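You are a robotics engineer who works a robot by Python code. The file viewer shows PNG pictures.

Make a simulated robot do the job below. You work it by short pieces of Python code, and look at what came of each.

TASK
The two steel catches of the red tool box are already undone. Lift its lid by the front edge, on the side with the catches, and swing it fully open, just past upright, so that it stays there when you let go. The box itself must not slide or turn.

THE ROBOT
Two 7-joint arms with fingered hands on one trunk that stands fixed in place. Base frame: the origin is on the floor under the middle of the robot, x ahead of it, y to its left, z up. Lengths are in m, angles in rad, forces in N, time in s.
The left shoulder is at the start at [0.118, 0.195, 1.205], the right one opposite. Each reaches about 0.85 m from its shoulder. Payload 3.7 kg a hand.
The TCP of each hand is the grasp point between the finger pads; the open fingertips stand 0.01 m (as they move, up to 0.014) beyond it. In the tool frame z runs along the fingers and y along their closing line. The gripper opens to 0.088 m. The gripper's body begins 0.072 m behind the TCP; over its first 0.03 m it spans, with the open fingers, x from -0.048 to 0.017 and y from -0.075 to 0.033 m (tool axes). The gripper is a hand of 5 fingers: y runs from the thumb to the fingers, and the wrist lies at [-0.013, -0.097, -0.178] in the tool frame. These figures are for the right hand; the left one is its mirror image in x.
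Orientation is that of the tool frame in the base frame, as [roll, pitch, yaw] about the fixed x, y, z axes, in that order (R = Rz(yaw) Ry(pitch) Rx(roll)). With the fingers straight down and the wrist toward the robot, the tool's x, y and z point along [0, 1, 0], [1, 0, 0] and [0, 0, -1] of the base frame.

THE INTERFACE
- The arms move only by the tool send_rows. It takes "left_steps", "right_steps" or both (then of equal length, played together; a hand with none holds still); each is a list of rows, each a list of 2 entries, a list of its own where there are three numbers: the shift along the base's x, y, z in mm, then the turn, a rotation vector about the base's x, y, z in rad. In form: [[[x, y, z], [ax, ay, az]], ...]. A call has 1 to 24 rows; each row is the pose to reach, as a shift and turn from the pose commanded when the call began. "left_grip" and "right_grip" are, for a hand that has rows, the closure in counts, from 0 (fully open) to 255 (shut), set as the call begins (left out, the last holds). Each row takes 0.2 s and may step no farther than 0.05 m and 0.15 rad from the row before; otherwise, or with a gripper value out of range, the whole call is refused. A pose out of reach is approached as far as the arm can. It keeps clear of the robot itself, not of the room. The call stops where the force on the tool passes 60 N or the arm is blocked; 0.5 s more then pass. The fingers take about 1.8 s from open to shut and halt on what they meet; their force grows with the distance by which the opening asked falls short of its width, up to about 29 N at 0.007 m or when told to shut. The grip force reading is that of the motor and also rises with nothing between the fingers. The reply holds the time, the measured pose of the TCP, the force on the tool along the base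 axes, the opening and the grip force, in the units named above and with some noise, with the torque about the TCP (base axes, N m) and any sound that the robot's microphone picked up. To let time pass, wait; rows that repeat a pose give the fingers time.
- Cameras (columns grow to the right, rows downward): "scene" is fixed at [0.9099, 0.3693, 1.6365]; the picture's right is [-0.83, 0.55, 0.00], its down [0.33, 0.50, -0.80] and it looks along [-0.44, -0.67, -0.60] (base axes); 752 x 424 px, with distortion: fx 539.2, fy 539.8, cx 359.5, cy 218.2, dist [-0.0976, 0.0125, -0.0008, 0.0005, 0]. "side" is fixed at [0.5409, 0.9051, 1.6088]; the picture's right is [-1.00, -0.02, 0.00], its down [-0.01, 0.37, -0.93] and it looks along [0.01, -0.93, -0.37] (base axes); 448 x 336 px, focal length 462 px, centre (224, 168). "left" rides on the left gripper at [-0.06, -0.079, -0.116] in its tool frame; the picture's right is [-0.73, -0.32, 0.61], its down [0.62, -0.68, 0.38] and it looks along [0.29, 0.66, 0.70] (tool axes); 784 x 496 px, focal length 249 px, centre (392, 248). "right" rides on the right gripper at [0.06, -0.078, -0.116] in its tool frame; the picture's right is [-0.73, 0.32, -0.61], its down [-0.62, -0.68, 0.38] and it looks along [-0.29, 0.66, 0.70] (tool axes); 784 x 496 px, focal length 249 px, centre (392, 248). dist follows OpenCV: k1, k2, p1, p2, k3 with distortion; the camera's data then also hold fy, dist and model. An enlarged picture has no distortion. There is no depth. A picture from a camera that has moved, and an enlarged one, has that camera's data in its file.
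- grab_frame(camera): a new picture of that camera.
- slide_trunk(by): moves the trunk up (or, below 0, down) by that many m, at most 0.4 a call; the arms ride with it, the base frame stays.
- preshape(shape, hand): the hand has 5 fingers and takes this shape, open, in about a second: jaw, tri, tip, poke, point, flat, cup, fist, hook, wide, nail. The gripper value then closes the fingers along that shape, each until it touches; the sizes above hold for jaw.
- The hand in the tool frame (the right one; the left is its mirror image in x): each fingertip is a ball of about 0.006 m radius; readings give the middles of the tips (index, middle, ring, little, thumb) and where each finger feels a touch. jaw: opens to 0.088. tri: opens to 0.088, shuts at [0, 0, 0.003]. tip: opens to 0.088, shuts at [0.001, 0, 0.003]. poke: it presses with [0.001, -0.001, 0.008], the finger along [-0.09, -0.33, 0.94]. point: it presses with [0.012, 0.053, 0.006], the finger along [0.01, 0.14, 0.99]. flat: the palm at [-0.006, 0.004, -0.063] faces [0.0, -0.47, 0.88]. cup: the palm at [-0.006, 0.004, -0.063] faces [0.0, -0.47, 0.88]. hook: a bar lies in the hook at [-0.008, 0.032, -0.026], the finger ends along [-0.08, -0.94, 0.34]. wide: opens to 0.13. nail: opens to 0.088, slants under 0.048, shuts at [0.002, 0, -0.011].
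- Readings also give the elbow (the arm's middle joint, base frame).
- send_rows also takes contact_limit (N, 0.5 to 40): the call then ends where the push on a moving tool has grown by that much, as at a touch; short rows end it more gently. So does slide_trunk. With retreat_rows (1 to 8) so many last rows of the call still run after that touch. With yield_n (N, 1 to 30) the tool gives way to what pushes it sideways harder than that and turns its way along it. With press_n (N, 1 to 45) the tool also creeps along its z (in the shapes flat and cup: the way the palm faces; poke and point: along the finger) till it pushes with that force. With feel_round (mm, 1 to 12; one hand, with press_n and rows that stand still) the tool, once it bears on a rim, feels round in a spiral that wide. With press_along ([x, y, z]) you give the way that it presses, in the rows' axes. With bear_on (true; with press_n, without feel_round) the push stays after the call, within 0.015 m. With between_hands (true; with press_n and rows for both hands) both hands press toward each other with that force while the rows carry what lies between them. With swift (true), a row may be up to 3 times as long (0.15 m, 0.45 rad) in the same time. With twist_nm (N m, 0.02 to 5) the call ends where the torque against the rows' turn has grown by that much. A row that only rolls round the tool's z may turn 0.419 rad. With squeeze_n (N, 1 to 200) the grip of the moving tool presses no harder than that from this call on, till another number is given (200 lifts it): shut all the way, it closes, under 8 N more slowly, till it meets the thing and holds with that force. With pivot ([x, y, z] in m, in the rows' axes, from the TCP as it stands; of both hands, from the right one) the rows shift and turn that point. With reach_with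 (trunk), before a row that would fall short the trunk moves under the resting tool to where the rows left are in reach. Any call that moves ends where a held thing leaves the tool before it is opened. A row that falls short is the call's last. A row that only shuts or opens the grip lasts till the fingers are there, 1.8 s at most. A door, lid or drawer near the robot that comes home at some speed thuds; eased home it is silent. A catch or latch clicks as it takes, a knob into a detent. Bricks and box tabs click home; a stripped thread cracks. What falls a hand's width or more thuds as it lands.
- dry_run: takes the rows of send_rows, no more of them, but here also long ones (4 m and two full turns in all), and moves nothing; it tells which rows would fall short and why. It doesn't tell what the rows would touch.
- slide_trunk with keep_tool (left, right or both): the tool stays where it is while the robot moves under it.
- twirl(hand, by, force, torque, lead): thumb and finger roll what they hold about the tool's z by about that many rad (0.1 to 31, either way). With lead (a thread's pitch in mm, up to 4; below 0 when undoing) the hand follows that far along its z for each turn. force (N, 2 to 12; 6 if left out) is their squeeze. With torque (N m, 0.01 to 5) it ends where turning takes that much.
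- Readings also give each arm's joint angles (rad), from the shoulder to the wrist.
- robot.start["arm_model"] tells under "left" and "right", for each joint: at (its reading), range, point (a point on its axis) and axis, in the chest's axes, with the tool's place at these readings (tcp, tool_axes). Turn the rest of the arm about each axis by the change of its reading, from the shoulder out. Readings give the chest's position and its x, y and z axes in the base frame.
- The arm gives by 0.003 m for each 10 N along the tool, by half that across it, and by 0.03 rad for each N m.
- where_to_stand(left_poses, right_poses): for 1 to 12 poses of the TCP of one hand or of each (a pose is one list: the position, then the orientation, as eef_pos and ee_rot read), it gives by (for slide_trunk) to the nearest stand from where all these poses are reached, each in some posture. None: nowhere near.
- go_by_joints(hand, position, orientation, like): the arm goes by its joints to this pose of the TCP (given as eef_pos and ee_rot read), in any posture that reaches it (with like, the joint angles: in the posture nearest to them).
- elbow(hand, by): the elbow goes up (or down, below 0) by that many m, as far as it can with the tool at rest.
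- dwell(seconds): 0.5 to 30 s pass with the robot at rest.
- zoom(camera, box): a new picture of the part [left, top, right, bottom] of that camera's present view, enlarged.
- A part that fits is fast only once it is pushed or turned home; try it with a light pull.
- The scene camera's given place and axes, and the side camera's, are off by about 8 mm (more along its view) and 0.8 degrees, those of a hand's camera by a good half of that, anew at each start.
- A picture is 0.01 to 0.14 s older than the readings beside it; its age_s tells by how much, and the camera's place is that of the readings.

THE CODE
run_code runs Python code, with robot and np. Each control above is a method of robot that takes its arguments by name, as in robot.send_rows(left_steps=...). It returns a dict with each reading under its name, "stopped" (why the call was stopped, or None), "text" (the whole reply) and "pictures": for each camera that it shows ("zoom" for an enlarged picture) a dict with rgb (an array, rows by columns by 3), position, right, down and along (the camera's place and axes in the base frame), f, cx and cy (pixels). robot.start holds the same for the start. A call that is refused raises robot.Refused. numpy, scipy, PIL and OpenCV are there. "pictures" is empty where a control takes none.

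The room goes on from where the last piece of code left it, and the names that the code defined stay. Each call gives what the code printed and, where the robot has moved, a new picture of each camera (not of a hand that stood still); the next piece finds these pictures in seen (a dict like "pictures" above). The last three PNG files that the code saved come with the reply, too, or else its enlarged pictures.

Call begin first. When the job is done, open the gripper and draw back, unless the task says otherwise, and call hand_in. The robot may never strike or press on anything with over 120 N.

Request:
begin()

```text
The code runs in /workdir/runs/start0.
clock: 0.0
left_eef_pos: [0.5096, 0.1204, 1.3653]
left_ee_rot: [-3.141, 0.002, 1.57]
left_wrist_force: [-0.3, 0.5, 0.1]
left_wrist_torque: [0.02, 0.0, -0.03]
left_width: 0.0874
left_gripper_force: 0.0
left_shape: jaw
left_fingertips: [[-0.0057, 0.049, 0.0025], [0.0087, 0.0497, 0.0025], [0.0229, 0.0499, 0.0002], [0.0357, 0.0482, -0.0163], [-0.0004, -0.0503, 0.0008]]
left_joint angles: [2.271, 0.623, -1.045, 1.77, 1.504, -2.011, 1.093]
left_elbow: [0.3662, 0.3652, 1.3465]
right_eef_pos: [0.4888, -0.3234, 1.3204]
right_ee_rot: [-3.141, 0.0, 1.571]
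right_wrist_force: [-0.4, 0.1, 0.4]
right_wrist_torque: [0.03, -0.02, -0.03]
right_width: 0.0873
right_gripper_force: 0.0
right_shape: jaw
right_fingertips: [[0.0044, 0.0488, 0.002], [-0.0099, 0.0501, 0.0036], [-0.0233, 0.0501, 0.0], [-0.0364, 0.0485, -0.016], [0.0005, -0.0497, 0.0014]]
right_joint angles: [1.955, 1.108, -0.724, 1.885, -1.663, 2.011, -2.478]
right_elbow: [0.2793, -0.4841, 1.25]
trunk travel left (down, up): [-0.225, 0.19]
chest position: [0.0976, 0.0008, 1.2103]
chest axes: [[0.9732, -0.0002, -0.2299], [0.0002, 1.0, 0.0], [0.2299, 0.0, 0.9732]]
at 0 s; pictures: scene, right, left, side
```

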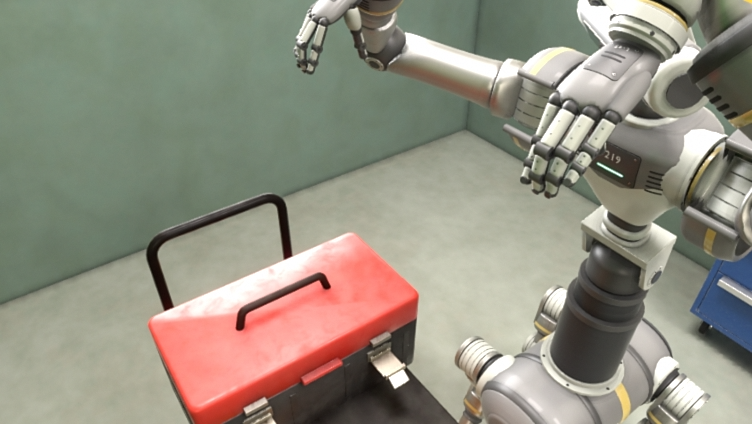

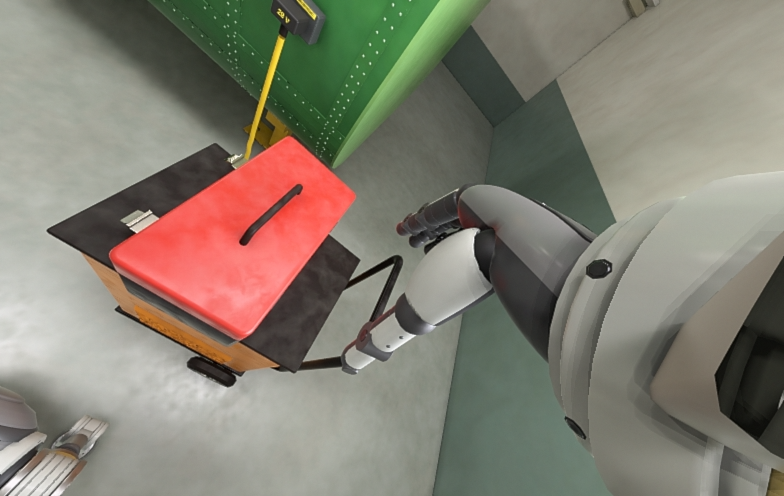

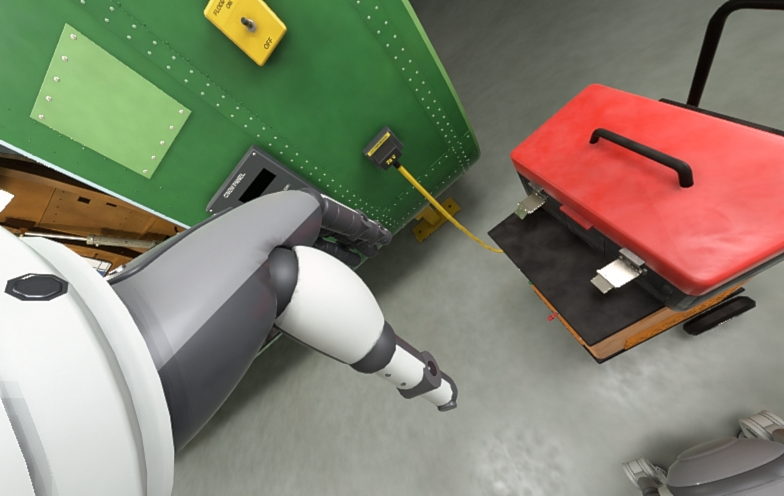

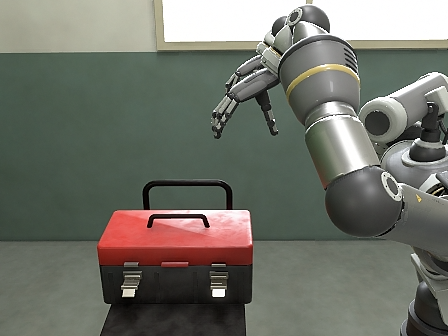

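```python
import numpy as np, json
from PIL import Image
S=robot.start
print(S.keys())
for k,v in S['pictures'].items():
    print(k,{a:(b if a!='rgb' else b.shape) for a,b in v.items()})
print(S['arm_model'])
z1=robot.zoom(camera='side',box=[80,170,280,320])
z2=robot.zoom(camera='scene',box=[130,210,450,424])
z3=robot.zoom(camera='left',box=[480,70,784,330])
for i,z in enumerate([z1,z2,z3]):
    p=z['pictures']['zoom']
    print({a:(b if a!='rgb' else b.shape) for a,b in p.items()})
    Image.fromarray(p['rgb']).save(f'z{i}.png')
```

```text
dict_keys(['stopped', 'text', 'clock', 'left_eef_pos', 'left_ee_rot', 'left_wrist_force', 'left_wrist_torque', 'left_width', 'left_gripper_force', 'left_shape', 'left_fingertips', 'left_joint angles', 'left_elbow', 'right_eef_pos', 'right_ee_rot', 'right_wrist_force', 'right_wrist_torque', 'right_width', 'right_gripper_force', 'right_shape', 'right_fingertips', 'right_joint angles', 'right_elbow', 'trunk travel left (down, up)', 'chest position', 'chest axes', 'pictures', 'arm_model'])
scene {'position': array([0.9099, 0.3693, 1.6365]), 'right': array([-0.8342,  0.5515,  0.    ]), 'down': array([ 0.3293,  0.4981, -0.8022]), 'along': array([-0.4424, -0.6691, -0.5971]), 'f': 539.2, 'cx': 359.5, 'cy': 218.2, 'fy': 539.8, 'dist': array([-0.0976,  0.0125, -0.0008,  0.0005,  0.    ]), 'model': 'radial', 'age_s': 0.031, 'rgb': (424, 752, 3)}
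right {'position': array([ 0.4115, -0.2628,  1.4368]), 'right': array([ 0.3237, -0.7266,  0.6061]), 'down': array([-0.6817, -0.6232, -0.3831]), 'along': array([ 0.6561, -0.2892, -0.697 ]), 'f': 248.6, 'cx': 392.0, 'cy': 248.0, 'age_s': 0.046, 'rgb': (496, 784, 3)}
left {'position': array([0.4308, 0.0628, 1.4828]), 'right': array([-0.3216, -0.7266, -0.6071]), 'down': array([-0.6806,  0.6232, -0.3853]), 'along': array([ 0.6582,  0.2893, -0.695 ]), 'f': 248.6, 'cx': 392.0, 'cy': 248.0, 'age_s': 0.055, 'rgb': (496, 784, 3)}
side {'position': array([0.5409, 0.9051, 1.6088]), 'right': array([-0.9999, -0.0153,  0.    ]), 'down': array([-0.0057,  0.3696, -0.9292]), 'along': array([ 0.0142, -0.9291, -0.3696]), 'f': 461.6, 'cx': 224.0, 'cy': 168.0, 'age_s': 0.03, 'rgb': (336, 448, 3)}
{'left': {'at': [2.27032, 0.62256, -1.04458, 1.76941, 1.50378, -2.0101, 1.09345], 'range': [[-1.15192, 2.96706], [-0.40143, 2.56563], [-2.56563, 2.56563], [0.03491, 2.51327], [-2.86234, 2.86234], [-2.00713, 2.00713], [-3.00197, 3.00197]], 'point': [[0.02, 0.125, 0.0], [0.02, 0.195, 0.0], [0.0821, 0.2532, 0.0522], [0.2287, 0.368, 0.1953], [0.2413, 0.302, 0.2731], [0.2285, 0.1341, 0.3967], [0.2708, 0.1341, 0.3616]], 'axis': [[0.0, -1.0, 0.0], [-0.6439, 0.0, 0.7651], [-0.6215, -0.5832, -0.5231], [0.7809, -0.408, -0.4731], [0.0614, 0.8037, -0.5918], [-0.568, -0.4595, -0.6829], [-0.7689, 0.0004, 0.6393]], 'slides': [False, False, False, False, False, False, False], 'tcp': [0.3636, 0.1214, 0.2459], 'tool_axes': [[0.0003, 1.0, -0.0003], [0.9733, -0.0002, 0.2293], [0.2293, -0.0003, -0.9733]]}, 'right': {'at': [1.95459, 1.10898, -0.72466, 1.88478, -1.66347, 2.00992, -2.47819], 'range': [[-1.15192, 2.96706], [-0.40143, 2.56563], [-2.56563, 2.56563], [0.03491, 2.51327], [-2.86234, 2.86234], [-2.00713, 2.00713],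 [-3.00197, 3.00197]], 'point': [[0.02, -0.125, 0.0], [0.02, -0.195, 0.0], [0.0612, -0.2844, 0.0167], [0.1656, -0.4841, 0.083], [0.1926, -0.4521, 0.1769], [0.2196, -0.3357, 0.3482], [0.2618, -0.3357, 0.3131]], 'axis': [[0.0, -1.0, 0.0], [0.3745, 0.0, -0.9272], [0.4132, -0.8952, 0.1669], [-0.8697, -0.3336, 0.3637], [0.1291, 0.5574, 0.8202], [-0.3937, 0.7879, -0.4735], [0.7688, -0.0001, -0.6394]], 'slides': [False, False, False, False, False, False, False], 'tcp': [0.3546, -0.3231, 0.1973], 'tool_axes': [[0.0001, 1.0, 0.0], [0.9734, -0.0001, 0.2292], [0.2292, 0.0, -0.9734]]}}
{'position': array([0.5409, 0.9051, 1.6088]), 'right': array([-0.9999, -0.0153,  0.    ]), 'down': array([-0.0057,  0.3696, -0.9292]), 'along': array([ 0.0142, -0.9291, -0.3696]), 'f': 1033.9, 'cx': 322.6, 'cy': -4.5, 'age_s': 0.03, 'rgb': (336, 448, 3)}
{'position': array([0.9099, 0.3693, 1.6365]), 'right': array([-0.8342,  0.5515,  0.    ]), 'down': array([ 0.3293,  0.4981, -0.8022]), 'along': array([-0.4424, -0.6691, -0.5971]), 'f': 1025.6, 'cx': 514.3, 'cy': 15.6, 'age_s': 0.031, 'rgb': (421, 752, 3)}
{'position': array([0.4308, 0.0628, 1.4828]), 'right': array([-0.3216, -0.7266, -0.6071]), 'down': array([-0.6806,  0.6232, -0.3853]), 'along': array([ 0.6582,  0.2893, -0.695 ]), 'f': 474.2, 'cx': 36.2, 'cy': 339.6, 'age_s': 0.055, 'rgb': (496, 784, 3)}
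at 0 s; pictures: z0.png, z1.png, z2.png
```

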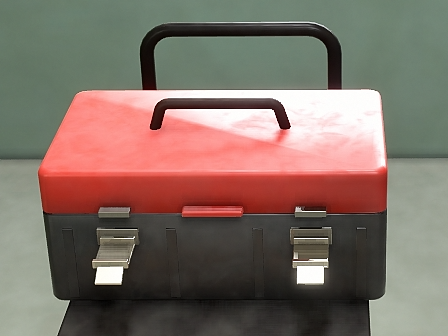

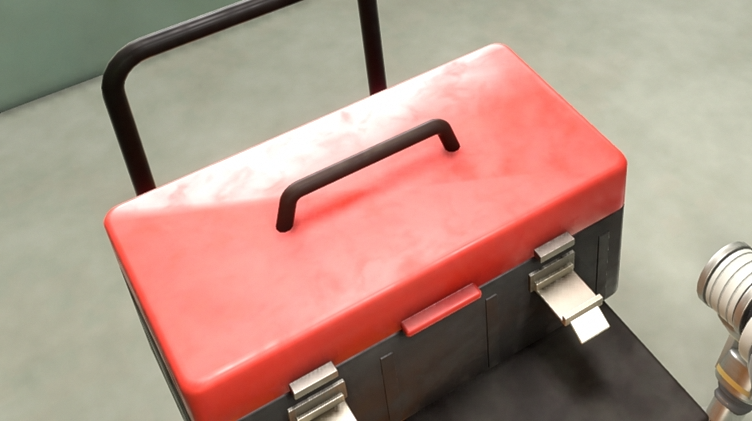

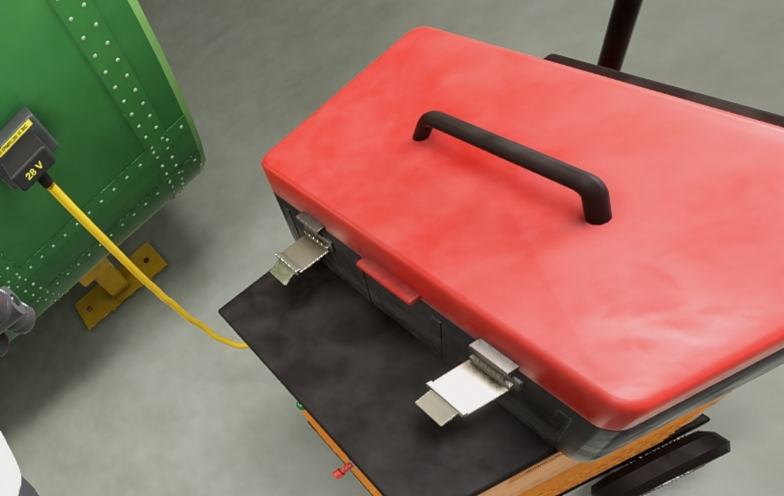

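```python
import cv2
np.set_printoptions(precision=4,suppress=True)
def ray(p,u,v):
    if 'dist' in p and p.get('dist') is not None:
        K=np.array([[p['f'],0,p['cx']],[0,p.get('fy',p['f']),p['cy']],[0,0,1]])
        x,y=cv2.undistortPoints(np.array([[[u,v]]],float),K,np.array(p['dist']))[0,0]
    else:
        x,y=(u-p['cx'])/p['f'],(v-p['cy'])/p['f']
    d=np.array(p['along'])+x*np.array(p['right'])+y*np.array(p['down'])
    return np.array(p['position']),d/np.linalg.norm(d)
def tri(*obs):
    A=np.zeros((3,3));b=np.zeros(3);R=[ray(*o) for o in obs]
    for o,d in R:
        M=np.eye(3)-np.outer(d,d);A+=M;b+=M@o
    X=np.linalg.solve(A,b)
    return X,np.array([np.linalg.norm(np.cross(X-o,d)) for o,d in R])
def proj(p,X):
    X=np.asarray(X,float)-p['position']
    c=np.array([X@p['right'],X@p['down'],X@p['along']])
    x,y=c[0]/c[2],c[1]/c[2]
    if p.get('dist') is not None:
        k1,k2,p1,p2,k3=p['dist'];r2=x*x+y*y;s=1+k1*r2+k2*r2*r2+k3*r2**3
        x,y=x*s+2*p1*x*y+p2*(r2+2*x*x),y*s+p1*(r2+2*y*y)+2*p2*x*y
    return np.array([p['cx']+p['f']*x,p['cy']+p.get('fy',p['f'])*y])
def onplane(p,u,v,n,c):
    o,d=ray(p,u,v);n=np.array(n,float);t=(c-n@o)/(n@d);return o+t*d
Zs,Zc,Zl=[z['pictures']['zoom'] for z in (z1,z2,z3)]
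R0=S['pictures']['right']
print('handle foot far',tri((Zs,156,127),(Zc,285,228),(Zl,420,137),(R0,299,191)))
print('handle foot near',tri((Zs,286,127),(Zc,452,148),(Zl,598,217),(R0,244,242)))
print('lip far',tri((Zs,183,209),(Zc,408,328),(Zl,358,262)))
print('lip near',tri((Zs,242,209),(Zc,480,290),(Zl,411,298)))
print('front far top',tri((Zs,41,172),(Zc,193,388),(Zl,266,160),(R0,290,138)))
print('front near top',tri((Zs,385,171),(Zc,624,158),(Zl,622,405),(R0,113,252)))
print('back far top',tri((Zs,80,93),(Zc,108,213),(Zl,420,29),(R0,354,196)))
print('back near top',tri((Zs,378,92),(Zc,499,45),(R0,246,334)))
print('latch tip far',tri((Zs,108,284),(Zl,277,279)))
print('latch tip near',tri((Zs,311,284),(Zc,596,335),(Zl,429,415)))
```

```text
handle foot far (array([ 0.7582, -0.1992,  1.0043]), array([0.007 , 0.0039, 0.0054, 0.0084]))
handle foot near (array([ 0.6004, -0.1997,  1.0062]), array([0.0078, 0.005 , 0.0061, 0.0076]))
lip far (array([ 0.7089, -0.0907,  0.9565]), array([0.0064, 0.006 , 0.0006]))
lip near (array([ 0.643 , -0.0915,  0.9573]), array([0.0062, 0.0059, 0.0023]))
front far top (array([ 0.8706, -0.1046,  0.9975]), array([0.0073, 0.005 , 0.0051, 0.0056]))
front near top (array([ 0.4879, -0.1025,  1.0072]), array([0.0096, 0.009 , 0.0041, 0.0109]))
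back far top (array([ 0.8708, -0.2968,  0.999 ]), array([0.0076, 0.0043, 0.0071, 0.0051]))
back near top (array([ 0.4901, -0.2917,  1.0079]), array([0.0084, 0.008 , 0.0047]))
latch tip far (array([ 0.7928, -0.0363,  0.8893]), array([0., 0.]))
latch tip near (array([ 0.5627, -0.0357,  0.8985]), array([0.0072, 0.0068, 0.0006]))
at 0 s; pictures: none, as the robot has not moved
```

```python
from scipy.spatial.transform import Rotation as Rot
from scipy.optimize import least_squares
AM=S['arm_model']
CH=(np.array(S['chest position']),np.array(S['chest axes']))
def fk(hand,q,ch=None):
    ch=ch or CH
    m=AM[hand];R=np.eye(3);t=np.zeros(3);pts=[]
    for i in range(7):
        p=np.array(m['point'][i]);a=np.array(m['axis'][i]);a=a/np.linalg.norm(a)
        pts.append(R@p+t)
        Ri=Rot.from_rotvec(a*(q[i]-m['at'][i])).as_matrix()
        t=t+R@(p-Ri@p);R=R@Ri
    C=ch[1].T
    P=C@(R@np.array(m['tcp'])+t)+ch[0]
    T=C@R@np.array(m['tool_axes']).T
    return P,T,np.array([C@p+ch[0] for p in pts])
for h in ('left','right'):
    P,T,pts=fk(h,S[h+'_joint angles']);print(P,S[h+'_eef_pos']);print(T);print(pts)
print('cart handle',tri((Zs,160,29),(Zc,125,58),(R0,398,260)))
print('cart handle2',tri((S['pictures']['side'],222,183),(S['pictures']['scene'],274,199)))
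L0=S['pictures']['left']
print('cart front far corner',tri((L0,488,233),(R0,217,143)))
print('cart front near corner',tri((L0,590,347),(R0,48,231)))
print('cart back near corner',onplane(R0,295,372,[0,0,1],0.85))
z=robot.zoom(camera='right',box=[30,110,430,400]);Image.fromarray(z['pictures']['zoom']['rgb']).save('z0.png')
z=robot.zoom(camera='scene',box=[285,345,365,400]);Image.fromarray(z['pictures']['zoom']['rgb']).save('z1.png');Zc2=z['pictures']['zoom']
z=robot.zoom(camera='left',box=[540,185,630,245]);Image.fromarray(z['pictures']['zoom']['rgb']).save('z2.png');Zl2=z['pictures']['zoom']
```

```text
[0.5078 0.1224 1.3661] [0.5096, 0.1204, 1.3653]
[[ 0.0003  0.9999 -0.0005]
 [ 1.     -0.0002  0.001 ]
 [ 0.001  -0.0005 -0.9999]]
[[0.1171 0.1258 1.2057]
 [0.1171 0.1958 1.2057]
 [0.1895 0.254  1.2423]
 [0.365  0.3689 1.3479]
 [0.3951 0.3028 1.4207]
 [0.411  0.1349 1.5439]
 [0.4441 0.1349 1.5   ]]
[ 0.4878 -0.322   1.321 ] [0.4888, -0.3234, 1.3204]
[[-0.0006  1.     -0.0008]
 [ 1.      0.0006 -0.0003]
 [-0.0003 -0.0008 -1.    ]]
[[ 0.117  -0.1242  1.2057]
 [ 0.117  -0.1942  1.2057]
 [ 0.161  -0.2836  1.2125]
 [ 0.278  -0.4832  1.2531]
 [ 0.3257 -0.4511  1.3384]
 [ 0.3911 -0.3347  1.4989]
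 [ 0.4241 -0.3346  1.4551]]
cart handle (array([ 0.7984, -0.4714,  1.0107]), array([0.0031, 0.0066, 0.0038]))
cart handle2 (array([ 0.5651, -0.4672,  1.0162]), array([0.0061, 0.0061]))
cart front far corner (array([0.8512, 0.0407, 0.834 ]), array([0.0074, 0.0074]))
cart front near corner (array([0.504 , 0.0414, 0.8331]), array([0.0093, 0.0093]))
cart back near corner [ 0.5105 -0.428   0.85  ]
at 0 s; pictures: z0.png, z1.png, z2.png
```

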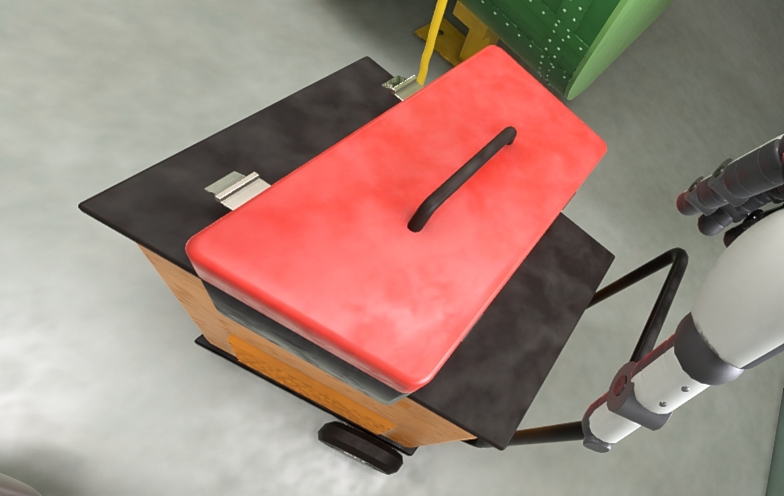

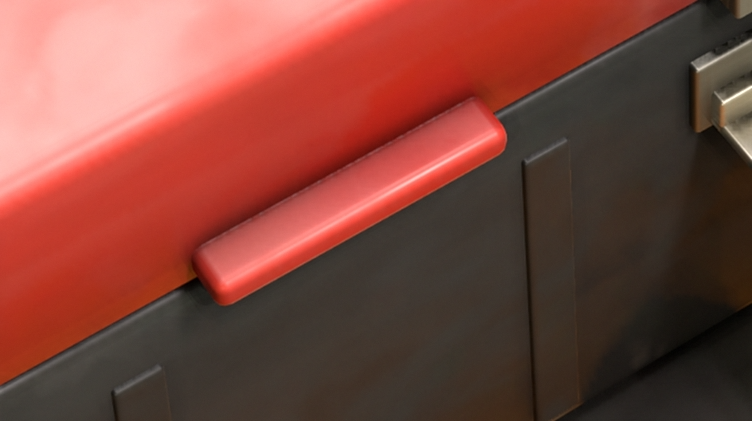

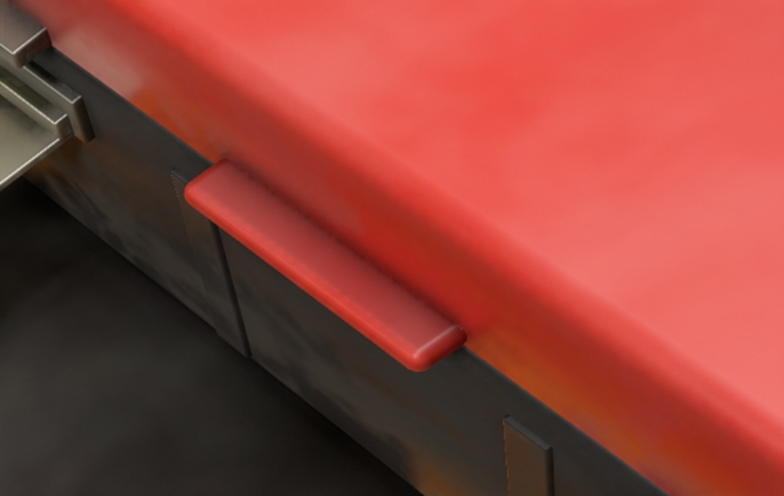

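```python
import time
LIP=np.array([0.676,-0.092,0.955]);HINGE=np.array([0.676,-0.303,0.952])
def Rx(a):return Rot.from_rotvec([a,0,0]).as_matrix()
def Rz(a):return Rot.from_rotvec([0,0,a]).as_matrix()
def Ry(a):return Rot.from_rotvec([0,a,0]).as_matrix()
def grip_R(thumb_up,yaw,tilt):
    z=np.array([0,-1.,0]);y=np.array([0,0,-1. if thumb_up else 1.]);x=np.cross(y,z)
    return Rx(tilt)@Rz(yaw)@np.c_[x,y,z]     # tilt>0: fingers point downward
def rod(a,t):
    K=np.array([[0,-a[2],a[1]],[a[2],0,-a[0]],[-a[1],a[0],0]]);return np.eye(3)+np.sin(t)*K+(1-np.cos(t))*K@K
AMn={h:dict(p=np.array(AM[h]['point']),a=np.array([np.array(a)/np.linalg.norm(a) for a in AM[h]['axis']]),at=np.array(AM[h]['at']),rng=np.array(AM[h]['range']),tcp=np.array(AM[h]['tcp']),T=np.array(AM[h]['tool_axes']).T) for h in AM}
def fkj(hand,q,ch):
    m=AMn[hand];R=np.eye(3);t=np.zeros(3);pts=[];ax=[]
    for i in range(7):
        p=m['p'][i];pts.append(R@p+t);ax.append(R@m['a'][i])
        Ri=rod(m['a'][i],q[i]-m['at'][i]);t=t+R@(p-Ri@p);R=R@Ri
    C=ch[1].T;P=C@(R@m['tcp']+t)+ch[0];T=C@R@m['T']
    pts=np.array(pts)@C.T+ch[0];ax=np.array(ax)@C.T
    J=np.vstack([np.cross(ax,P-pts).T,ax.T])
    return P,T,pts,J
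def ik(hand,P,T,q0,ch,it=40,center=0.05):
    m=AMn[hand];q=np.array(q0,float);lo,hi=m['rng'][:,0]+0.03,m['rng'][:,1]-0.03;mid=(lo+hi)/2
    for k in range(it):
        p,t,pts,J=fkj(hand,q,ch)
        e=np.r_[P-p,0.3*cv2.Rodrigues(T@t.T)[0].ravel()];J[3:]*=0.3
        Ji=J.T@np.linalg.inv(J@J.T+1e-4*np.eye(6))
        dq=Ji@e
        if k<it-4:
            u=(q-mid)/((hi-lo)/2);dq+=(np.eye(7)-Ji@J)@(-center*u**5*4)
        n=np.abs(dq).max()
        if n>0.4:dq*=0.4/n
        q=np.clip(q+dq,lo,hi)
    p,t,pts,J=fkj(hand,q,ch)
    e=np.r_[P-p,0.3*cv2.Rodrigues(T@t.T)[0].ravel()]
    return q,np.linalg.norm(e),pts
def arcpose(th,R0_,P0=None,H=None):
    P0=LIP if P0 is None else P0;H=HINGE if H is None else H
    return H+Rx(th)@(P0-H),Rx(th)@R0_
rng=np.random.default_rng(0)
t0=time.time()
res=[]
for hand in('left','right'):
  for tu in (True,False):
    for yaw in (0,30,50,70):
      for tilt in ((0,) if tu else (0,25)):
        R_=grip_R(tu,np.radians(yaw),np.radians(tilt));best=None
        for s in range(5):
            r=AMn[hand]['rng'];q=rng.uniform(r[:,0],r[:,1])*0.7
            q,e,pts=ik(hand,*arcpose(0,R_),q,CH,it=50)
            if e>0.003:continue
            ok=0;qs=[q];mar=9;el=pts[3]
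            for th in range(15,106,15):
                q,e,pts=ik(hand,*arcpose(np.radians(th),R_),q,CH,it=12)
                if e>0.003:break
                ok=th;qs.append(q)
            qs=np.array(qs);mar=np.minimum(qs-r[:,0],r[:,1]-qs).min()
            if best is None or (ok,mar)>best[:2]:best=(ok,mar,qs,el)
        print(hand,'thumb_up' if tu else 'thumb_dn',yaw,tilt,None if best is None else (best[0],round(best[1],2),best[2][0].round(2),best[2][-1].round(2),best[3].round(2)))
print(time.time()-t0)
```

```text
left thumb_up 0 0 (45, np.float64(0.21), array([ 1.22,  0.23, -0.94,  1.09, -1.51,  1.15, -1.07]), array([ 1.94, -0.19, -1.49,  0.63, -1.44,  1.61, -0.74]), array([0.4 , 0.25, 1.04]))
left thumb_up 30 0 (45, np.float64(0.38), array([ 1.12,  0.35, -1.03,  1.53, -2.11,  0.84, -0.15]), array([ 1.93, -0.02, -1.54,  1.2 , -1.83,  1.45,  0.02]), array([0.38, 0.29, 1.01]))
left thumb_up 50 0 (60, np.float64(0.04), array([ 1.09,  0.31, -1.1 ,  1.65, -2.63,  0.94,  0.49]), array([ 2.09, -0.36, -1.77,  0.93, -1.9 ,  1.57,  0.2 ]), array([0.37, 0.27, 1.  ]))
left thumb_up 70 0 (45, np.float64(0.22), array([ 1.32,  0.26, -1.44,  1.64,  0.28, -1.14, -1.96]), array([ 1.96, -0.18, -1.77,  1.3 ,  0.9 , -1.6 , -2.34]), array([0.41, 0.25, 1.06]))
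left thumb_dn 0 0 None
left thumb_dn 0 25 (60, np.float64(0.05), array([ 1.19,  0.02, -0.7 ,  0.5 , -0.72,  1.33,  1.29]), array([ 1.95, -0.35, -1.41,  0.22, -1.03,  1.32,  2.12]), array([0.4 , 0.18, 1.03]))
left thumb_dn 30 0 (75, np.float64(0.21), array([ 0.85,  0.04, -0.66,  0.86, -0.15,  1.01,  0.69]), array([ 2.36, -0.19, -2.27,  1.09, -0.09,  0.27,  1.89]), array([0.33, 0.19, 0.95]))
left thumb_dn 30 25 (75, np.float64(0.05), array([ 0.75,  0.02, -0.37,  1.21, -1.12,  0.8 ,  1.26]), array([ 1.96, -0.35, -1.3 ,  0.65, -1.75,  1.15,  2.37]), array([0.31, 0.19, 0.93]))
left thumb_dn 50 0 (90, np.float64(0.11), array([ 0.66, -0.02, -0.56,  1.1 , -0.02,  0.76,  0.28]), array([ 2.03, -0.29, -1.63,  0.95,  1.2 , -0.71, -0.36]), array([0.28, 0.17, 0.91]))
left thumb_dn 50 25 (75, np.float64(0.18), array([ 0.63,  0.05, -0.5 ,  1.37, -0.8 ,  0.43,  0.77]), array([ 2.25, -0.22, -1.94,  1.1 ,  1.51, -0.65, -0.38]), array([0.27, 0.2 , 0.91]))
left thumb_dn 70 0 (90, np.float64(0.16), array([ 1.04,  0.16, -1.5 ,  1.15, -1.65, -1.2 ,  2.4 ]), array([ 1.92, -0.24, -1.62,  1.17,  0.51, -0.75, -0.05]), array([0.36, 0.22, 0.98]))
left thumb_dn 70 25 (75, np.float64(0.3), array([ 0.97,  0.29, -1.3 ,  1.37, -1.73, -0.75,  2.  ]), array([ 1.95, -0.1 , -1.63,  1.34,  0.64, -0.86, -0.23]), array([0.34, 0.26, 0.97]))
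right thumb_up 0 0 None
right thumb_up 30 0 (105, np.float64(0.24), array([ 1.71,  0.03, -1.94,  1.15,  0.9 , -1.77, -0.9 ]), array([ 1.6 ,  1.03, -0.93,  1.13,  2.14, -1.38, -1.6 ]), array([ 0.45, -0.18,  1.16]))
right thumb_up 50 0 (105, np.float64(0.06), array([ 0.87, -0.03, -0.7 ,  1.5 , -0.53, -1.75, -1.96]), array([ 1.04,  0.82, -0.02,  1.43,  1.66, -1.38, -1.61]), array([ 0.33, -0.17,  0.95]))
right thumb_up 70 0 (105, np.float64(0.47), array([ 1.6 ,  0.42, -1.78,  1.74,  0.42, -1.53, -1.28]), array([ 0.95,  1.25, -0.51,  1.62,  2.34, -0.61, -2.12]), array([ 0.42, -0.3 ,  1.13]))
right thumb_dn 0 0 None
right thumb_dn 0 25 None
right thumb_dn 30 0 (105, np.float64(0.12), array([ 0.87, -0.29, -0.48,  0.62,  1.01,  1.73, -1.36]), array([ 1.43, -0.23,  0.62,  1.61,  2.17,  1.78, -2.26]), array([ 0.33, -0.09,  0.97]))
right thumb_dn 30 25 (105, np.float64(0.07), array([ 0.85, -0.29, -0.53,  0.89,  1.41,  1.73, -1.38]), array([ 1.73, -0.26,  1.08,  1.49,  2.08,  1.84, -2.29]), array([ 0.32, -0.09,  0.96]))
right thumb_dn 50 0 (105, np.float64(0.25), array([ 0.75,  0.02, -0.87,  1.09, -1.82, -1.54,  1.76]), array([ 1.15, -0.08,  0.37,  1.85, -0.57, -1.76,  1.25]), array([ 0.3 , -0.18,  0.93]))
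right thumb_dn 50 25 (105, np.float64(0.11), array([ 0.65, -0.16, -0.56,  1.21,  1.34,  1.43, -1.25]), array([ 1.48, -0.29,  0.86,  1.76,  2.41,  1.8 , -2.02]), array([ 0.27, -0.12,  0.92]))
right thumb_dn 70 0 (105, np.float64(0.44), array([ 0.71,  0.24, -0.96,  1.32, -1.77, -1.32,  1.93]), array([ 0.92,  0.05,  0.23,  2.  , -0.39, -1.54,  1.66]), array([ 0.28, -0.25,  0.92]))
right thumb_dn 70 25 (105, np.float64(0.15), array([ 0.57,  0.01, -0.63,  1.36,  1.32,  1.21, -1.01]), array([ 1.18, -0.25,  0.63,  1.95,  2.68,  1.64, -1.62]), array([ 0.25, -0.18,  0.9 ]))
9.92312502861023
at 0 s; pictures: none, as the robot has not moved
```

```python
last=S
def pose(r,h):return np.array(r[h+'_eef_pos']),Rot.from_euler('xyz',r[h+'_ee_rot']).as_matrix()
CMD={h:pose(S,h) for h in('left','right')}
def rows_to(hand,P,T=None,step=0.04,astep=0.12,n=None):
    p0,T0=CMD[hand];T=T0 if T is None else T
    d=np.array(P)-p0;rv=Rot.from_matrix(T@T0.T).as_rotvec()
    n=n or max(1,int(np.ceil(max(np.linalg.norm(d)/step,np.linalg.norm(rv)/astep))))
    return [[list(d*1000*(i/n)),list(rv*(i/n))] for i in range(1,n+1)],T
def show(r,hand):
    print('stopped',r['stopped'],'pos',np.array(r[hand+'_eef_pos']),'rot',r[hand+'_ee_rot'],'F',r[hand+'_wrist_force'],'M',r[hand+'_wrist_torque'],'w',r[hand+'_width'],'gf',r[hand+'_gripper_force'],'q',r[hand+'_joint angles'],'elb',r[hand+'_elbow'])
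def move(hand,P,T=None,step=0.04,astep=0.12,n=None,quiet=False,**kw):
    global last
    rows,T=rows_to(hand,P,T,step,astep,n)
    r=robot.send_rows(**{hand+'_steps':rows},**kw);last=r
    p,t=pose(r,hand)
    if r['stopped'] or np.linalg.norm(p-P)>0.006:
        CMD[hand]=(p,t);print('NOT REACHED',r['text'])
    else:CMD[hand]=(np.array(P,float),T)
    if not quiet:show(r,hand)
    return r
print('28V plug',tri((L0,397,164),(R0,283,36)))
print('fuselage edge',tri((L0,479,158),(R0,333,166)))
rows,_=rows_to('right',[0.47,-0.50,1.14])
print(robot.dry_run(right_steps=rows)['text'])
r=move('right',[0.47,-0.50,1.14]);print(r['text']);print(r['pictures'].keys())
```

```text
28V plug (array([1.1519, 0.1155, 1.0089]), array([0.0017, 0.0017]))
fuselage edge (array([ 1.3492, -0.1582,  0.5981]), array([0.0042, 0.0042]))
every row is in reach
right fingertips at the last pose, as now bent (base frame): [[0.52, -0.495, 1.138], [0.521, -0.509, 1.137], [0.521, -0.523, 1.14], [0.519, -0.536, 1.156], [0.421, -0.5, 1.139]]
stopped None pos [ 0.4702 -0.4991  1.1393] rot [-3.141, 0.0, 1.571] F [0.6, 0.2, -0.3] M [-0.01, 0.01, 0.01] w 0.0875 gf 0.1 q [1.52, 1.789, -1.005, 1.894, -1.51, 1.189, -2.993] elb [0.079, -0.525, 1.2342]
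clock: 2.0
left_eef_pos: [0.5096, 0.1206, 1.3652]
left_ee_rot: [-3.141, 0.002, 1.57]
left_wrist_force: [-0.8, 0.5, 0.3]
left_wrist_torque: [-0.03, 0.01, 0.0]
left_width: 0.0874
left_gripper_force: 0.0
left_shape: jaw
left_fingertips: [[-0.0057, 0.049, 0.0025], [0.0087, 0.0497, 0.0025], [0.0229, 0.0499, 0.0002], [0.0357, 0.0482, -0.0163], [-0.0004, -0.0503, 0.0008]]
left_joint angles: [2.265, 0.623, -1.045, 1.77, 1.503, -2.007, 1.093]
left_elbow: [0.3683, 0.367, 1.3482]
right_eef_pos: [0.4702, -0.4991, 1.1393]
right_ee_rot: [-3.141, 0.0, 1.571]
right_wrist_force: [0.6, 0.2, -0.3]
right_wrist_torque: [-0.01, 0.01, 0.01]
right_width: 0.0875
right_gripper_force: 0.1
right_shape: jaw
right_fingertips: [[0.0044, 0.0488, 0.002], [-0.0099, 0.0501, 0.0036], [-0.0233, 0.0501, 0.0], [-0.0364, 0.0485, -0.016], [0.0005, -0.0497, 0.0014]]
right_joint angles: [1.52, 1.789, -1.005, 1.894, -1.51, 1.189, -2.993]
right_elbow: [0.079, -0.525, 1.2342]
right joints allow a turn about the tool's z of: [1.222, 0.0]
trunk travel left (down, up): [-0.225, 0.19]
chest position: [0.0977, -0.0005, 1.2105]
chest axes: [[0.9738, -0.0001, -0.2276], [0.0001, 1.0, -0.0001], [0.2276, 0.0001, 0.9738]]
dict_keys([])
at 2 s; pictures: scene, right, side
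```

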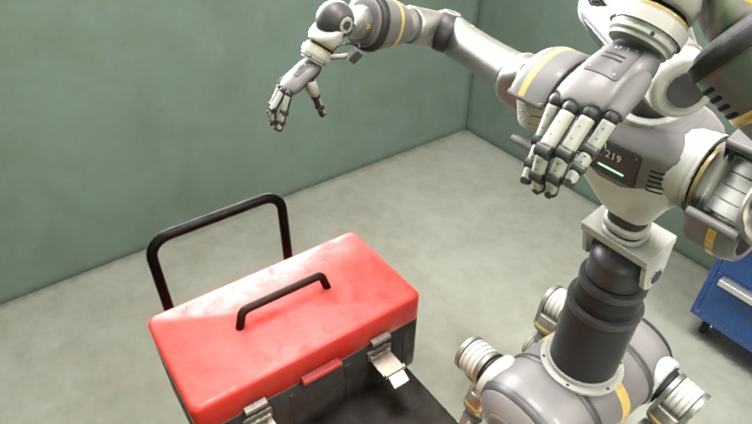

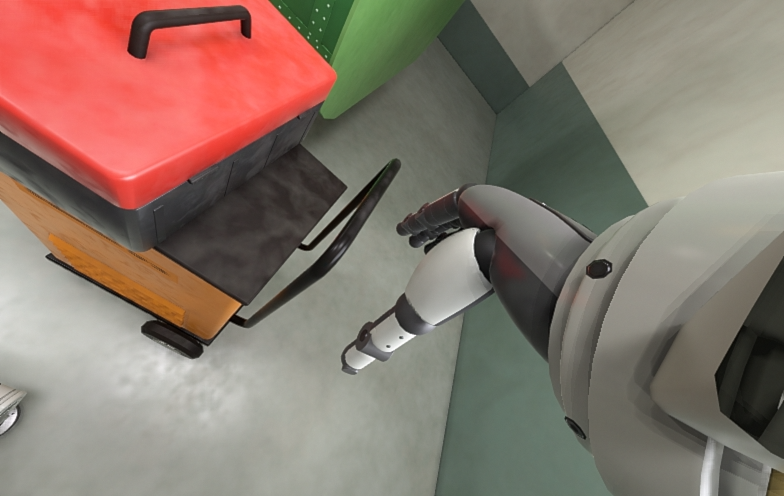

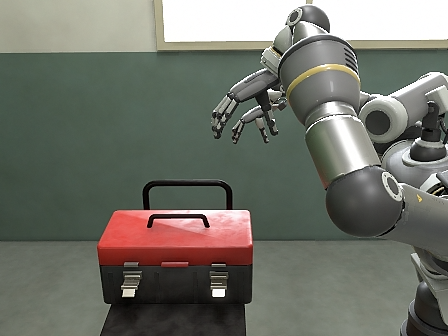

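```python
R1=seen['right']
z=robot.zoom(camera='right',box=[100,70,350,240]);Zr1=z['pictures']['zoom'];Image.fromarray(Zr1['rgb']).save('z0.png')
z=robot.zoom(camera='right',box=[110,0,270,90]);Zr1b=z['pictures']['zoom'];Image.fromarray(Zr1b['rgb']).save('z1.png')
```

```text
at 2 s; pictures: z0.png, z1.png
```

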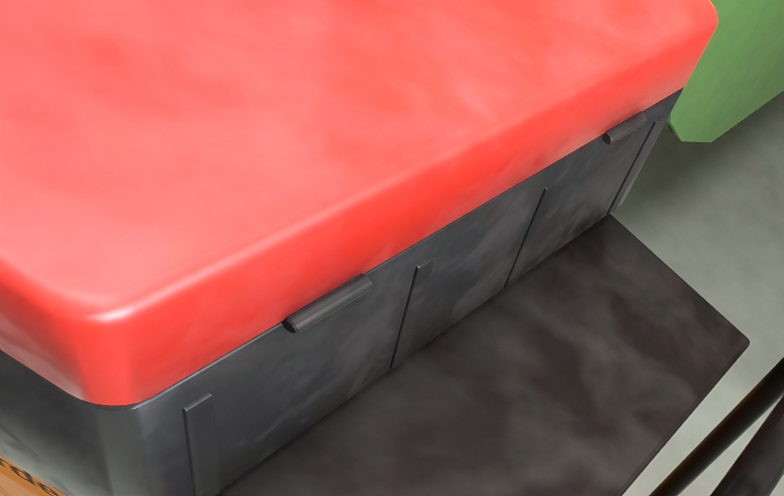

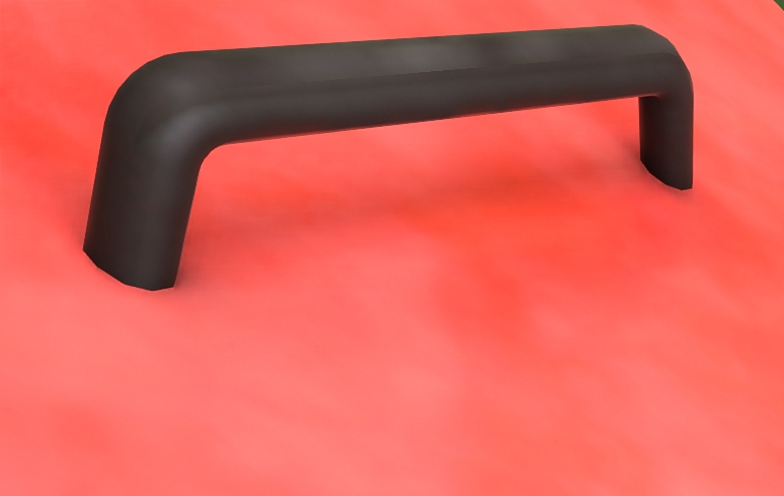

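```python
T=Rz(0.8)@CMD['right'][1]
rows,_=rows_to('right',[0.68,-0.44,1.14],T)
print(robot.dry_run(right_steps=rows)['text'])
r=move('right',[0.68,-0.44,1.14],T)
R2=robot.grab_frame(camera='right')['pictures']['right']
print(proj(R2,[0.56,-0.303,0.952]),proj(R2,[0.80,-0.303,0.952]))
```

```text
right hand would fall short: row 1, 2, 3, 4, 5, 6, 7 (row 1: joint 7 at its end (1 is at the shoulder); short by 0.02 m and 0.087 rad; another posture of the arm reaches the last pose; with reach_with the robot looks for a place from which the rows are in reach)
right fingertips at the last pose, as now bent (base frame): [[0.711, -0.401, 1.138], [0.722, -0.41, 1.137], [0.732, -0.42, 1.14], [0.74, -0.43, 1.156], [0.646, -0.476, 1.139]]
NOT REACHED clock: 3.4
left_eef_pos: [0.5087, 0.1212, 1.3667]
left_ee_rot: [-3.141, 0.002, 1.57]
left_wrist_force: [-0.3, 1.2, 0.4]
left_wrist_torque: [-0.03, -0.01, -0.01]
left_width: 0.0874
left_gripper_force: 0.1
left_shape: jaw
left_fingertips: [[-0.0057, 0.049, 0.0025], [0.0087, 0.0497, 0.0025], [0.0229, 0.0499, 0.0002], [0.0357, 0.0482, -0.0163], [-0.0004, -0.0503, 0.0008]]
left_joint angles: [2.278, 0.621, -1.042, 1.766, 1.506, -2.014, 1.094]
left_elbow: [0.3644, 0.3664, 1.3464]
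right_eef_pos: [0.4813, -0.4949, 1.1406]
right_ee_rot: [3.14, 0.002, 1.601]
right_wrist_force: [0.1, 0.4, -0.6]
right_wrist_torque: [0.0, -0.01, 0.0]
right_width: 0.0875
right_gripper_force: 0.1
right_shape: jaw
right_fingertips: [[0.0044, 0.0488, 0.002], [-0.0099, 0.0501, 0.0036], [-0.0233, 0.0501, 0.0], [-0.0364, 0.0485, -0.016], [0.0005, -0.0497, 0.0014]]
right_joint angles: [1.937, 1.726, -1.332, 1.876, -1.562, 1.286, -3.011]
right_elbow: [0.0962, -0.5281, 1.2079]
right hand out of reach, approached as far as the arm can: row 1 (row 1: joint 7 at its end (1 is at the shoulder); short by 0.02 m and 0.087 rad)
right joints allow a turn about the tool's z of: [1.396, 0.0]
trunk travel left (down, up): [-0.225, 0.19]
chest position: [0.1006, -0.0011, 1.2086]
chest axes: [[0.9723, 0.0, -0.2338], [0.0, 1.0, 0.0], [0.2338, 0.0, 0.9723]]
stopped None pos [ 0.4813 -0.4949  1.1406] rot [3.14, 0.002, 1.601] F [0.1, 0.4, -0.6] M [0.0, -0.01, 0.0] w 0.0875 gf 0.1 q [1.937, 1.726, -1.332, 1.876, -1.562, 1.286, -3.011] elb [0.0962, -0.5281, 1.2079]
[192.104  181.9333] [311.4452 116.2184]
at 3 s; pictures: scene, right, side
```

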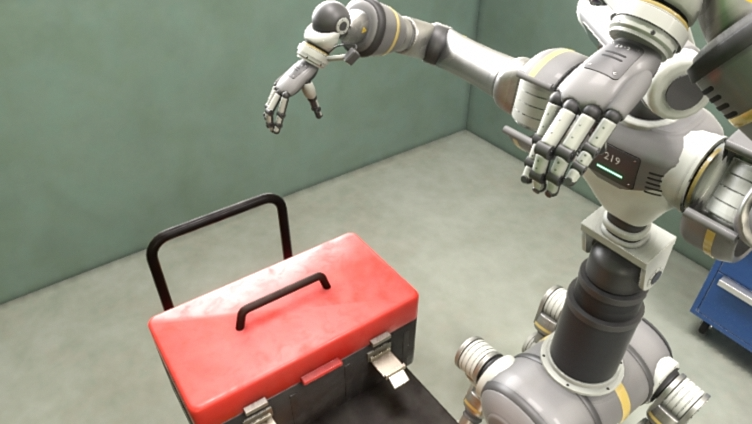

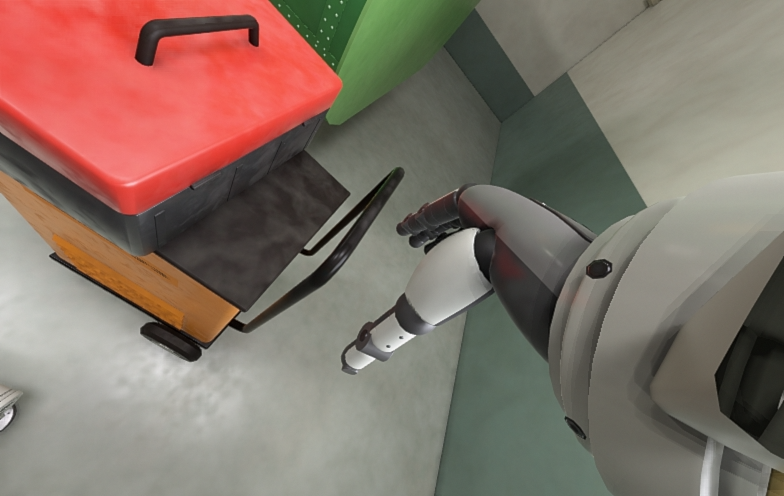

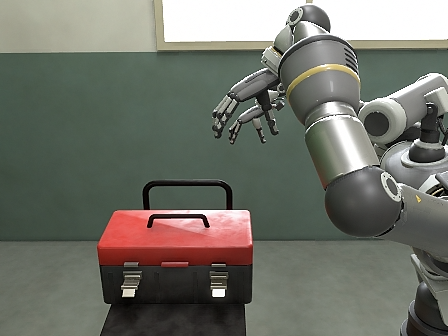

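```python
CH=(np.array(last['chest position']),np.array(last['chest axes']))
def boxdist(P,lo,hi):
    d=np.maximum(np.maximum(np.array(lo)-P,P-np.array(hi)),0);return np.linalg.norm(d,axis=-1)
def clearance(pts,th):
    s=np.linspace(0,1,15)[:,None]
    segs=np.vstack([pts[1]+s*(pts[3]-pts[1]),pts[3]+s*(pts[5]-pts[3])])
    body=boxdist(segs,[0.48,-0.305,0.83],[0.88,-0.095,0.955]).min()
    L=(segs-HINGE)@Rx(th)+HINGE
    lid=boxdist(L,[0.48,-0.305,0.95],[0.88,-0.095,1.008]).min()
    return min(body,lid)
def swivel_set(hand,P,T,q,ch,n=25,ds=0.08):
    out=[];r=AMn[hand]['rng']
    for sg in (1,-1):
        qq=q.copy();prev=None
        for i in range(n):
            p,t,pts,J=fkj(hand,qq,ch);nv=np.linalg.svd(J)[2][-1]
            if prev is None:nv=nv*sg*np.sign(nv[2])
            elif nv@prev<0:nv=-nv
            prev=nv
            qq,e,pts=ik(hand,P,T,qq+ds*nv,ch,it=4,center=0)
            if e>0.002:break
            out.append((qq,pts,np.minimum(qq-r[:,0],r[:,1]-qq).min()))
    return out
for yaw in (45,60):
    R_=grip_R(True,np.radians(yaw),0);q=np.array([1.6,0.3,-1.8,1.6,0.5,-1.6,-1.2])
    print('yaw',yaw)
    for th in (0,20,40,60,80,105):
        P,T=arcpose(np.radians(th),R_)
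        q,e,pts=ik('right',P,T,q,CH,it=30)
        print(th,round(e,4),q.round(2),'elbow',pts[3].round(2),'wrist',pts[5].round(2),'clr',round(clearance(pts,np.radians(th)),3))
        ss=sorted(swivel_set('right',P,T,q,CH),key=lambda a:a[1][3][2])
        print('    ',[(round(float(a[1][3][2]),2),round(float(clearance(a[1],np.radians(th))),3),round(float(a[2]),2)) for a in ss[::5]])
```

```text
yaw 45
0 0.0 [ 1.66  0.18 -1.84  1.43  0.67 -1.75 -1.02] elbow [ 0.45 -0.23  1.15] wrist [0.56 0.04 1.05] clr 0.088
     [(0.96, 0.042, 0.18), (0.99, 0.025, 0.11), (1.02, 0.029, 0.09), (1.06, 0.048, 0.11), (1.1, 0.068, 0.16), (1.16, 0.092, 0.28), (1.2, 0.11, 0.41), (1.24, 0.125, 0.22)]
20 0.0 [ 1.85  0.38 -1.75  1.65  0.91 -1.59 -0.92] elbow [ 0.44 -0.29  1.21] wrist [ 0.56 -0.01  1.16] clr 0.107
     [(1.0, 0.023, 0.05), (1.03, 0.018, 0.05), (1.06, 0.04, 0.09), (1.11, 0.065, 0.17), (1.16, 0.087, 0.28), (1.22, 0.111, 0.45), (1.28, 0.127, 0.53), (1.32, 0.138, 0.29), (1.36, 0.144, 0.07)]
40 0.0 [ 1.9   0.63 -1.56  1.77  1.09 -1.42 -0.96] elbow [ 0.4  -0.37  1.23] wrist [ 0.56 -0.1   1.25] clr 0.117
     [(1.04, 0.013, 0.03), (1.07, 0.039, 0.12), (1.11, 0.066, 0.24), (1.16, 0.09, 0.37), (1.21, 0.11, 0.52), (1.27, 0.128, 0.72), (1.32, 0.139, 0.53), (1.37, 0.144, 0.28), (1.41, 0.144, 0.05)]
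60 0.0 [ 1.85  0.88 -1.33  1.78  1.33 -1.25 -1.1 ] elbow [ 0.35 -0.43  1.22] wrist [ 0.56 -0.22  1.3 ] clr 0.122
     [(1.04, 0.011, 0.03), (1.07, 0.035, 0.16), (1.1, 0.064, 0.32), (1.14, 0.089, 0.48), (1.19, 0.109, 0.64), (1.24, 0.127, 0.74), (1.28, 0.137, 0.74), (1.32, 0.143, 0.55), (1.36, 0.144, 0.28), (1.4, 0.144, 0.04)]
80 0.0 [ 1.69  1.07 -1.1   1.67  1.66 -1.11 -1.33] elbow [ 0.3  -0.47  1.2 ] wrist [ 0.56 -0.34  1.31] clr 0.123
     [(1.05, 0.014, 0.06), (1.06, 0.037, 0.23), (1.09, 0.066, 0.42), (1.13, 0.091, 0.6), (1.16, 0.11, 0.77), (1.2, 0.125, 0.84), (1.23, 0.135, 0.84), (1.26, 0.142, 0.79), (1.29, 0.144, 0.53), (1.33, 0.144, 0.27)]
105 0.0 [ 1.27  1.1  -0.58  1.39  2.05 -1.15 -1.65] elbow [ 0.27 -0.49  1.14] wrist [ 0.56 -0.49  1.26] clr 0.112
     [(1.05, 0.03, 0.21), (1.06, 0.022, 0.1), (1.06, 0.055, 0.4), (1.08, 0.08, 0.58), (1.12, 0.1, 0.75), (1.15, 0.117, 0.75), (1.18, 0.126, 0.6), (1.2, 0.133, 0.46), (1.22, 0.138, 0.33), (1.24, 0.142, 0.19)]
yaw 60
0 0.0 [ 1.6   0.33 -1.76  1.64  0.48 -1.66 -1.19] elbow [ 0.44 -0.28  1.13] wrist [0.53 0.01 1.05] clr 0.07
     [(0.93, 0.046, 0.35), (0.96, 0.029, 0.27), (0.99, 0.026, 0.24), (1.04, 0.037, 0.24), (1.08, 0.054, 0.27), (1.14, 0.073, 0.36), (1.19, 0.087, 0.47), (1.24, 0.099, 0.29), (1.28, 0.108, 0.08)]
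20 0.0 [ 1.71  0.52 -1.61  1.83  0.68 -1.52 -1.11] elbow [ 0.42 -0.33  1.17] wrist [ 0.53 -0.05  1.15] clr 0.083
     [(0.96, 0.033, 0.22), (0.98, 0.021, 0.21), (1.02, 0.03, 0.23), (1.07, 0.049, 0.29), (1.12, 0.067, 0.38), (1.19, 0.086, 0.51), (1.24, 0.098, 0.65), (1.29, 0.107, 0.41), (1.34, 0.112, 0.18)]
40 0.0 [ 1.75  0.74 -1.42  1.93  0.89 -1.32 -1.1 ] elbow [ 0.38 -0.4   1.19] wrist [ 0.53 -0.13  1.23] clr 0.092
     [(0.98, 0.021, 0.15), (1.01, 0.021, 0.21), (1.04, 0.04, 0.31), (1.09, 0.061, 0.43), (1.14, 0.079, 0.56), (1.2, 0.094, 0.58), (1.25, 0.104, 0.58), (1.3, 0.11, 0.55), (1.35, 0.112, 0.29), (1.4, 0.112, 0.06)]
60 0.0 [ 1.69  0.98 -1.22  1.92  1.17 -1.08 -1.19] elbow [ 0.33 -0.46  1.19] wrist [ 0.53 -0.23  1.27] clr 0.1
     [(1.0, 0.016, 0.16), (1.02, 0.031, 0.3), (1.06, 0.054, 0.46), (1.1, 0.074, 0.59), (1.15, 0.089, 0.59), (1.2, 0.101, 0.59), (1.24, 0.108, 0.59), (1.27, 0.111, 0.59), (1.32, 0.112, 0.42), (1.36, 0.112, 0.15)]
80 0.0 [ 1.54  1.17 -1.02  1.82  1.58 -0.85 -1.43] elbow [ 0.27 -0.49  1.18] wrist [ 0.53 -0.35  1.28] clr 0.105
     [(1.01, 0.023, 0.26), (1.03, 0.045, 0.46), (1.06, 0.068, 0.67), (1.1, 0.085, 0.7), (1.14, 0.097, 0.7), (1.18, 0.106, 0.7), (1.21, 0.11, 0.7), (1.24, 0.112, 0.7), (1.26, 0.112, 0.6), (1.29, 0.112, 0.33)]
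105 0.0 [ 0.98  1.14 -0.35  1.56  2.05 -0.89 -1.81] elbow [ 0.24 -0.49  1.11] wrist [ 0.53 -0.48  1.23] clr 0.097
     [(1.01, 0.032, 0.38), (1.02, 0.021, 0.26), (1.02, 0.053, 0.59), (1.04, 0.069, 0.76), (1.08, 0.085, 0.95), (1.12, 0.099, 0.77), (1.15, 0.105, 0.59), (1.17, 0.109, 0.45), (1.19, 0.111, 0.32), (1.21, 0.112, 0.2)]
at 3 s; pictures: none, as the robot has not moved
```

```python
_move=move
def move(hand,P,T=None,step=0.04,astep=0.12,n=None,check=True,**kw):
    if check:
        rows,_=rows_to(hand,P,T,step,astep,n)
        t=robot.dry_run(**{hand+'_steps':rows})['text']
        if 'every row is in reach' not in t:
            raise RuntimeError(t)
    return _move(hand,P,T,step,astep,n,**kw)
r=move('left',[0.50,0.27,1.36])
r=move('right',[0.50,-0.42,1.33])
G=grip_R(True,np.radians(45),0)
P=np.array([0.66,-0.42,1.30]);T=Rx(np.radians(95))@G
q,e,pts=ik('right',P,T,np.array([1.5,1.1,-0.9,1.5,1.9,-1.15,-1.5]),CH);print(q,e,pts[3])
```

```text
stopped None pos [0.4994 0.2714 1.3594] rot [-3.139, 0.004, 1.568] F [-0.6, -0.5, -0.4] M [-0.01, 0.0, 0.0] w 0.0875 gf 0.0 q [2.41, 1.035, -1.244, 1.794, 1.623, -1.862, 0.764] elb [0.2723, 0.4673, 1.3256]
stopped None pos [ 0.4984 -0.42    1.3284] rot [-3.141, 0.002, 1.601] F [0.0, 0.2, 0.7] M [0.04, -0.02, -0.01] w 0.0875 gf 0.1 q [2.234, 1.288, -1.108, 1.655, -1.592, 1.829, -2.815] elb [0.2196, -0.5097, 1.2687]
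[ 1.8544  1.0308 -0.7842  1.0664  1.9101 -1.5457 -1.6389] 2.8251826023683657e-13 [ 0.3081 -0.4707  1.2341]
at 6 s; pictures: scene, right, left, side
```

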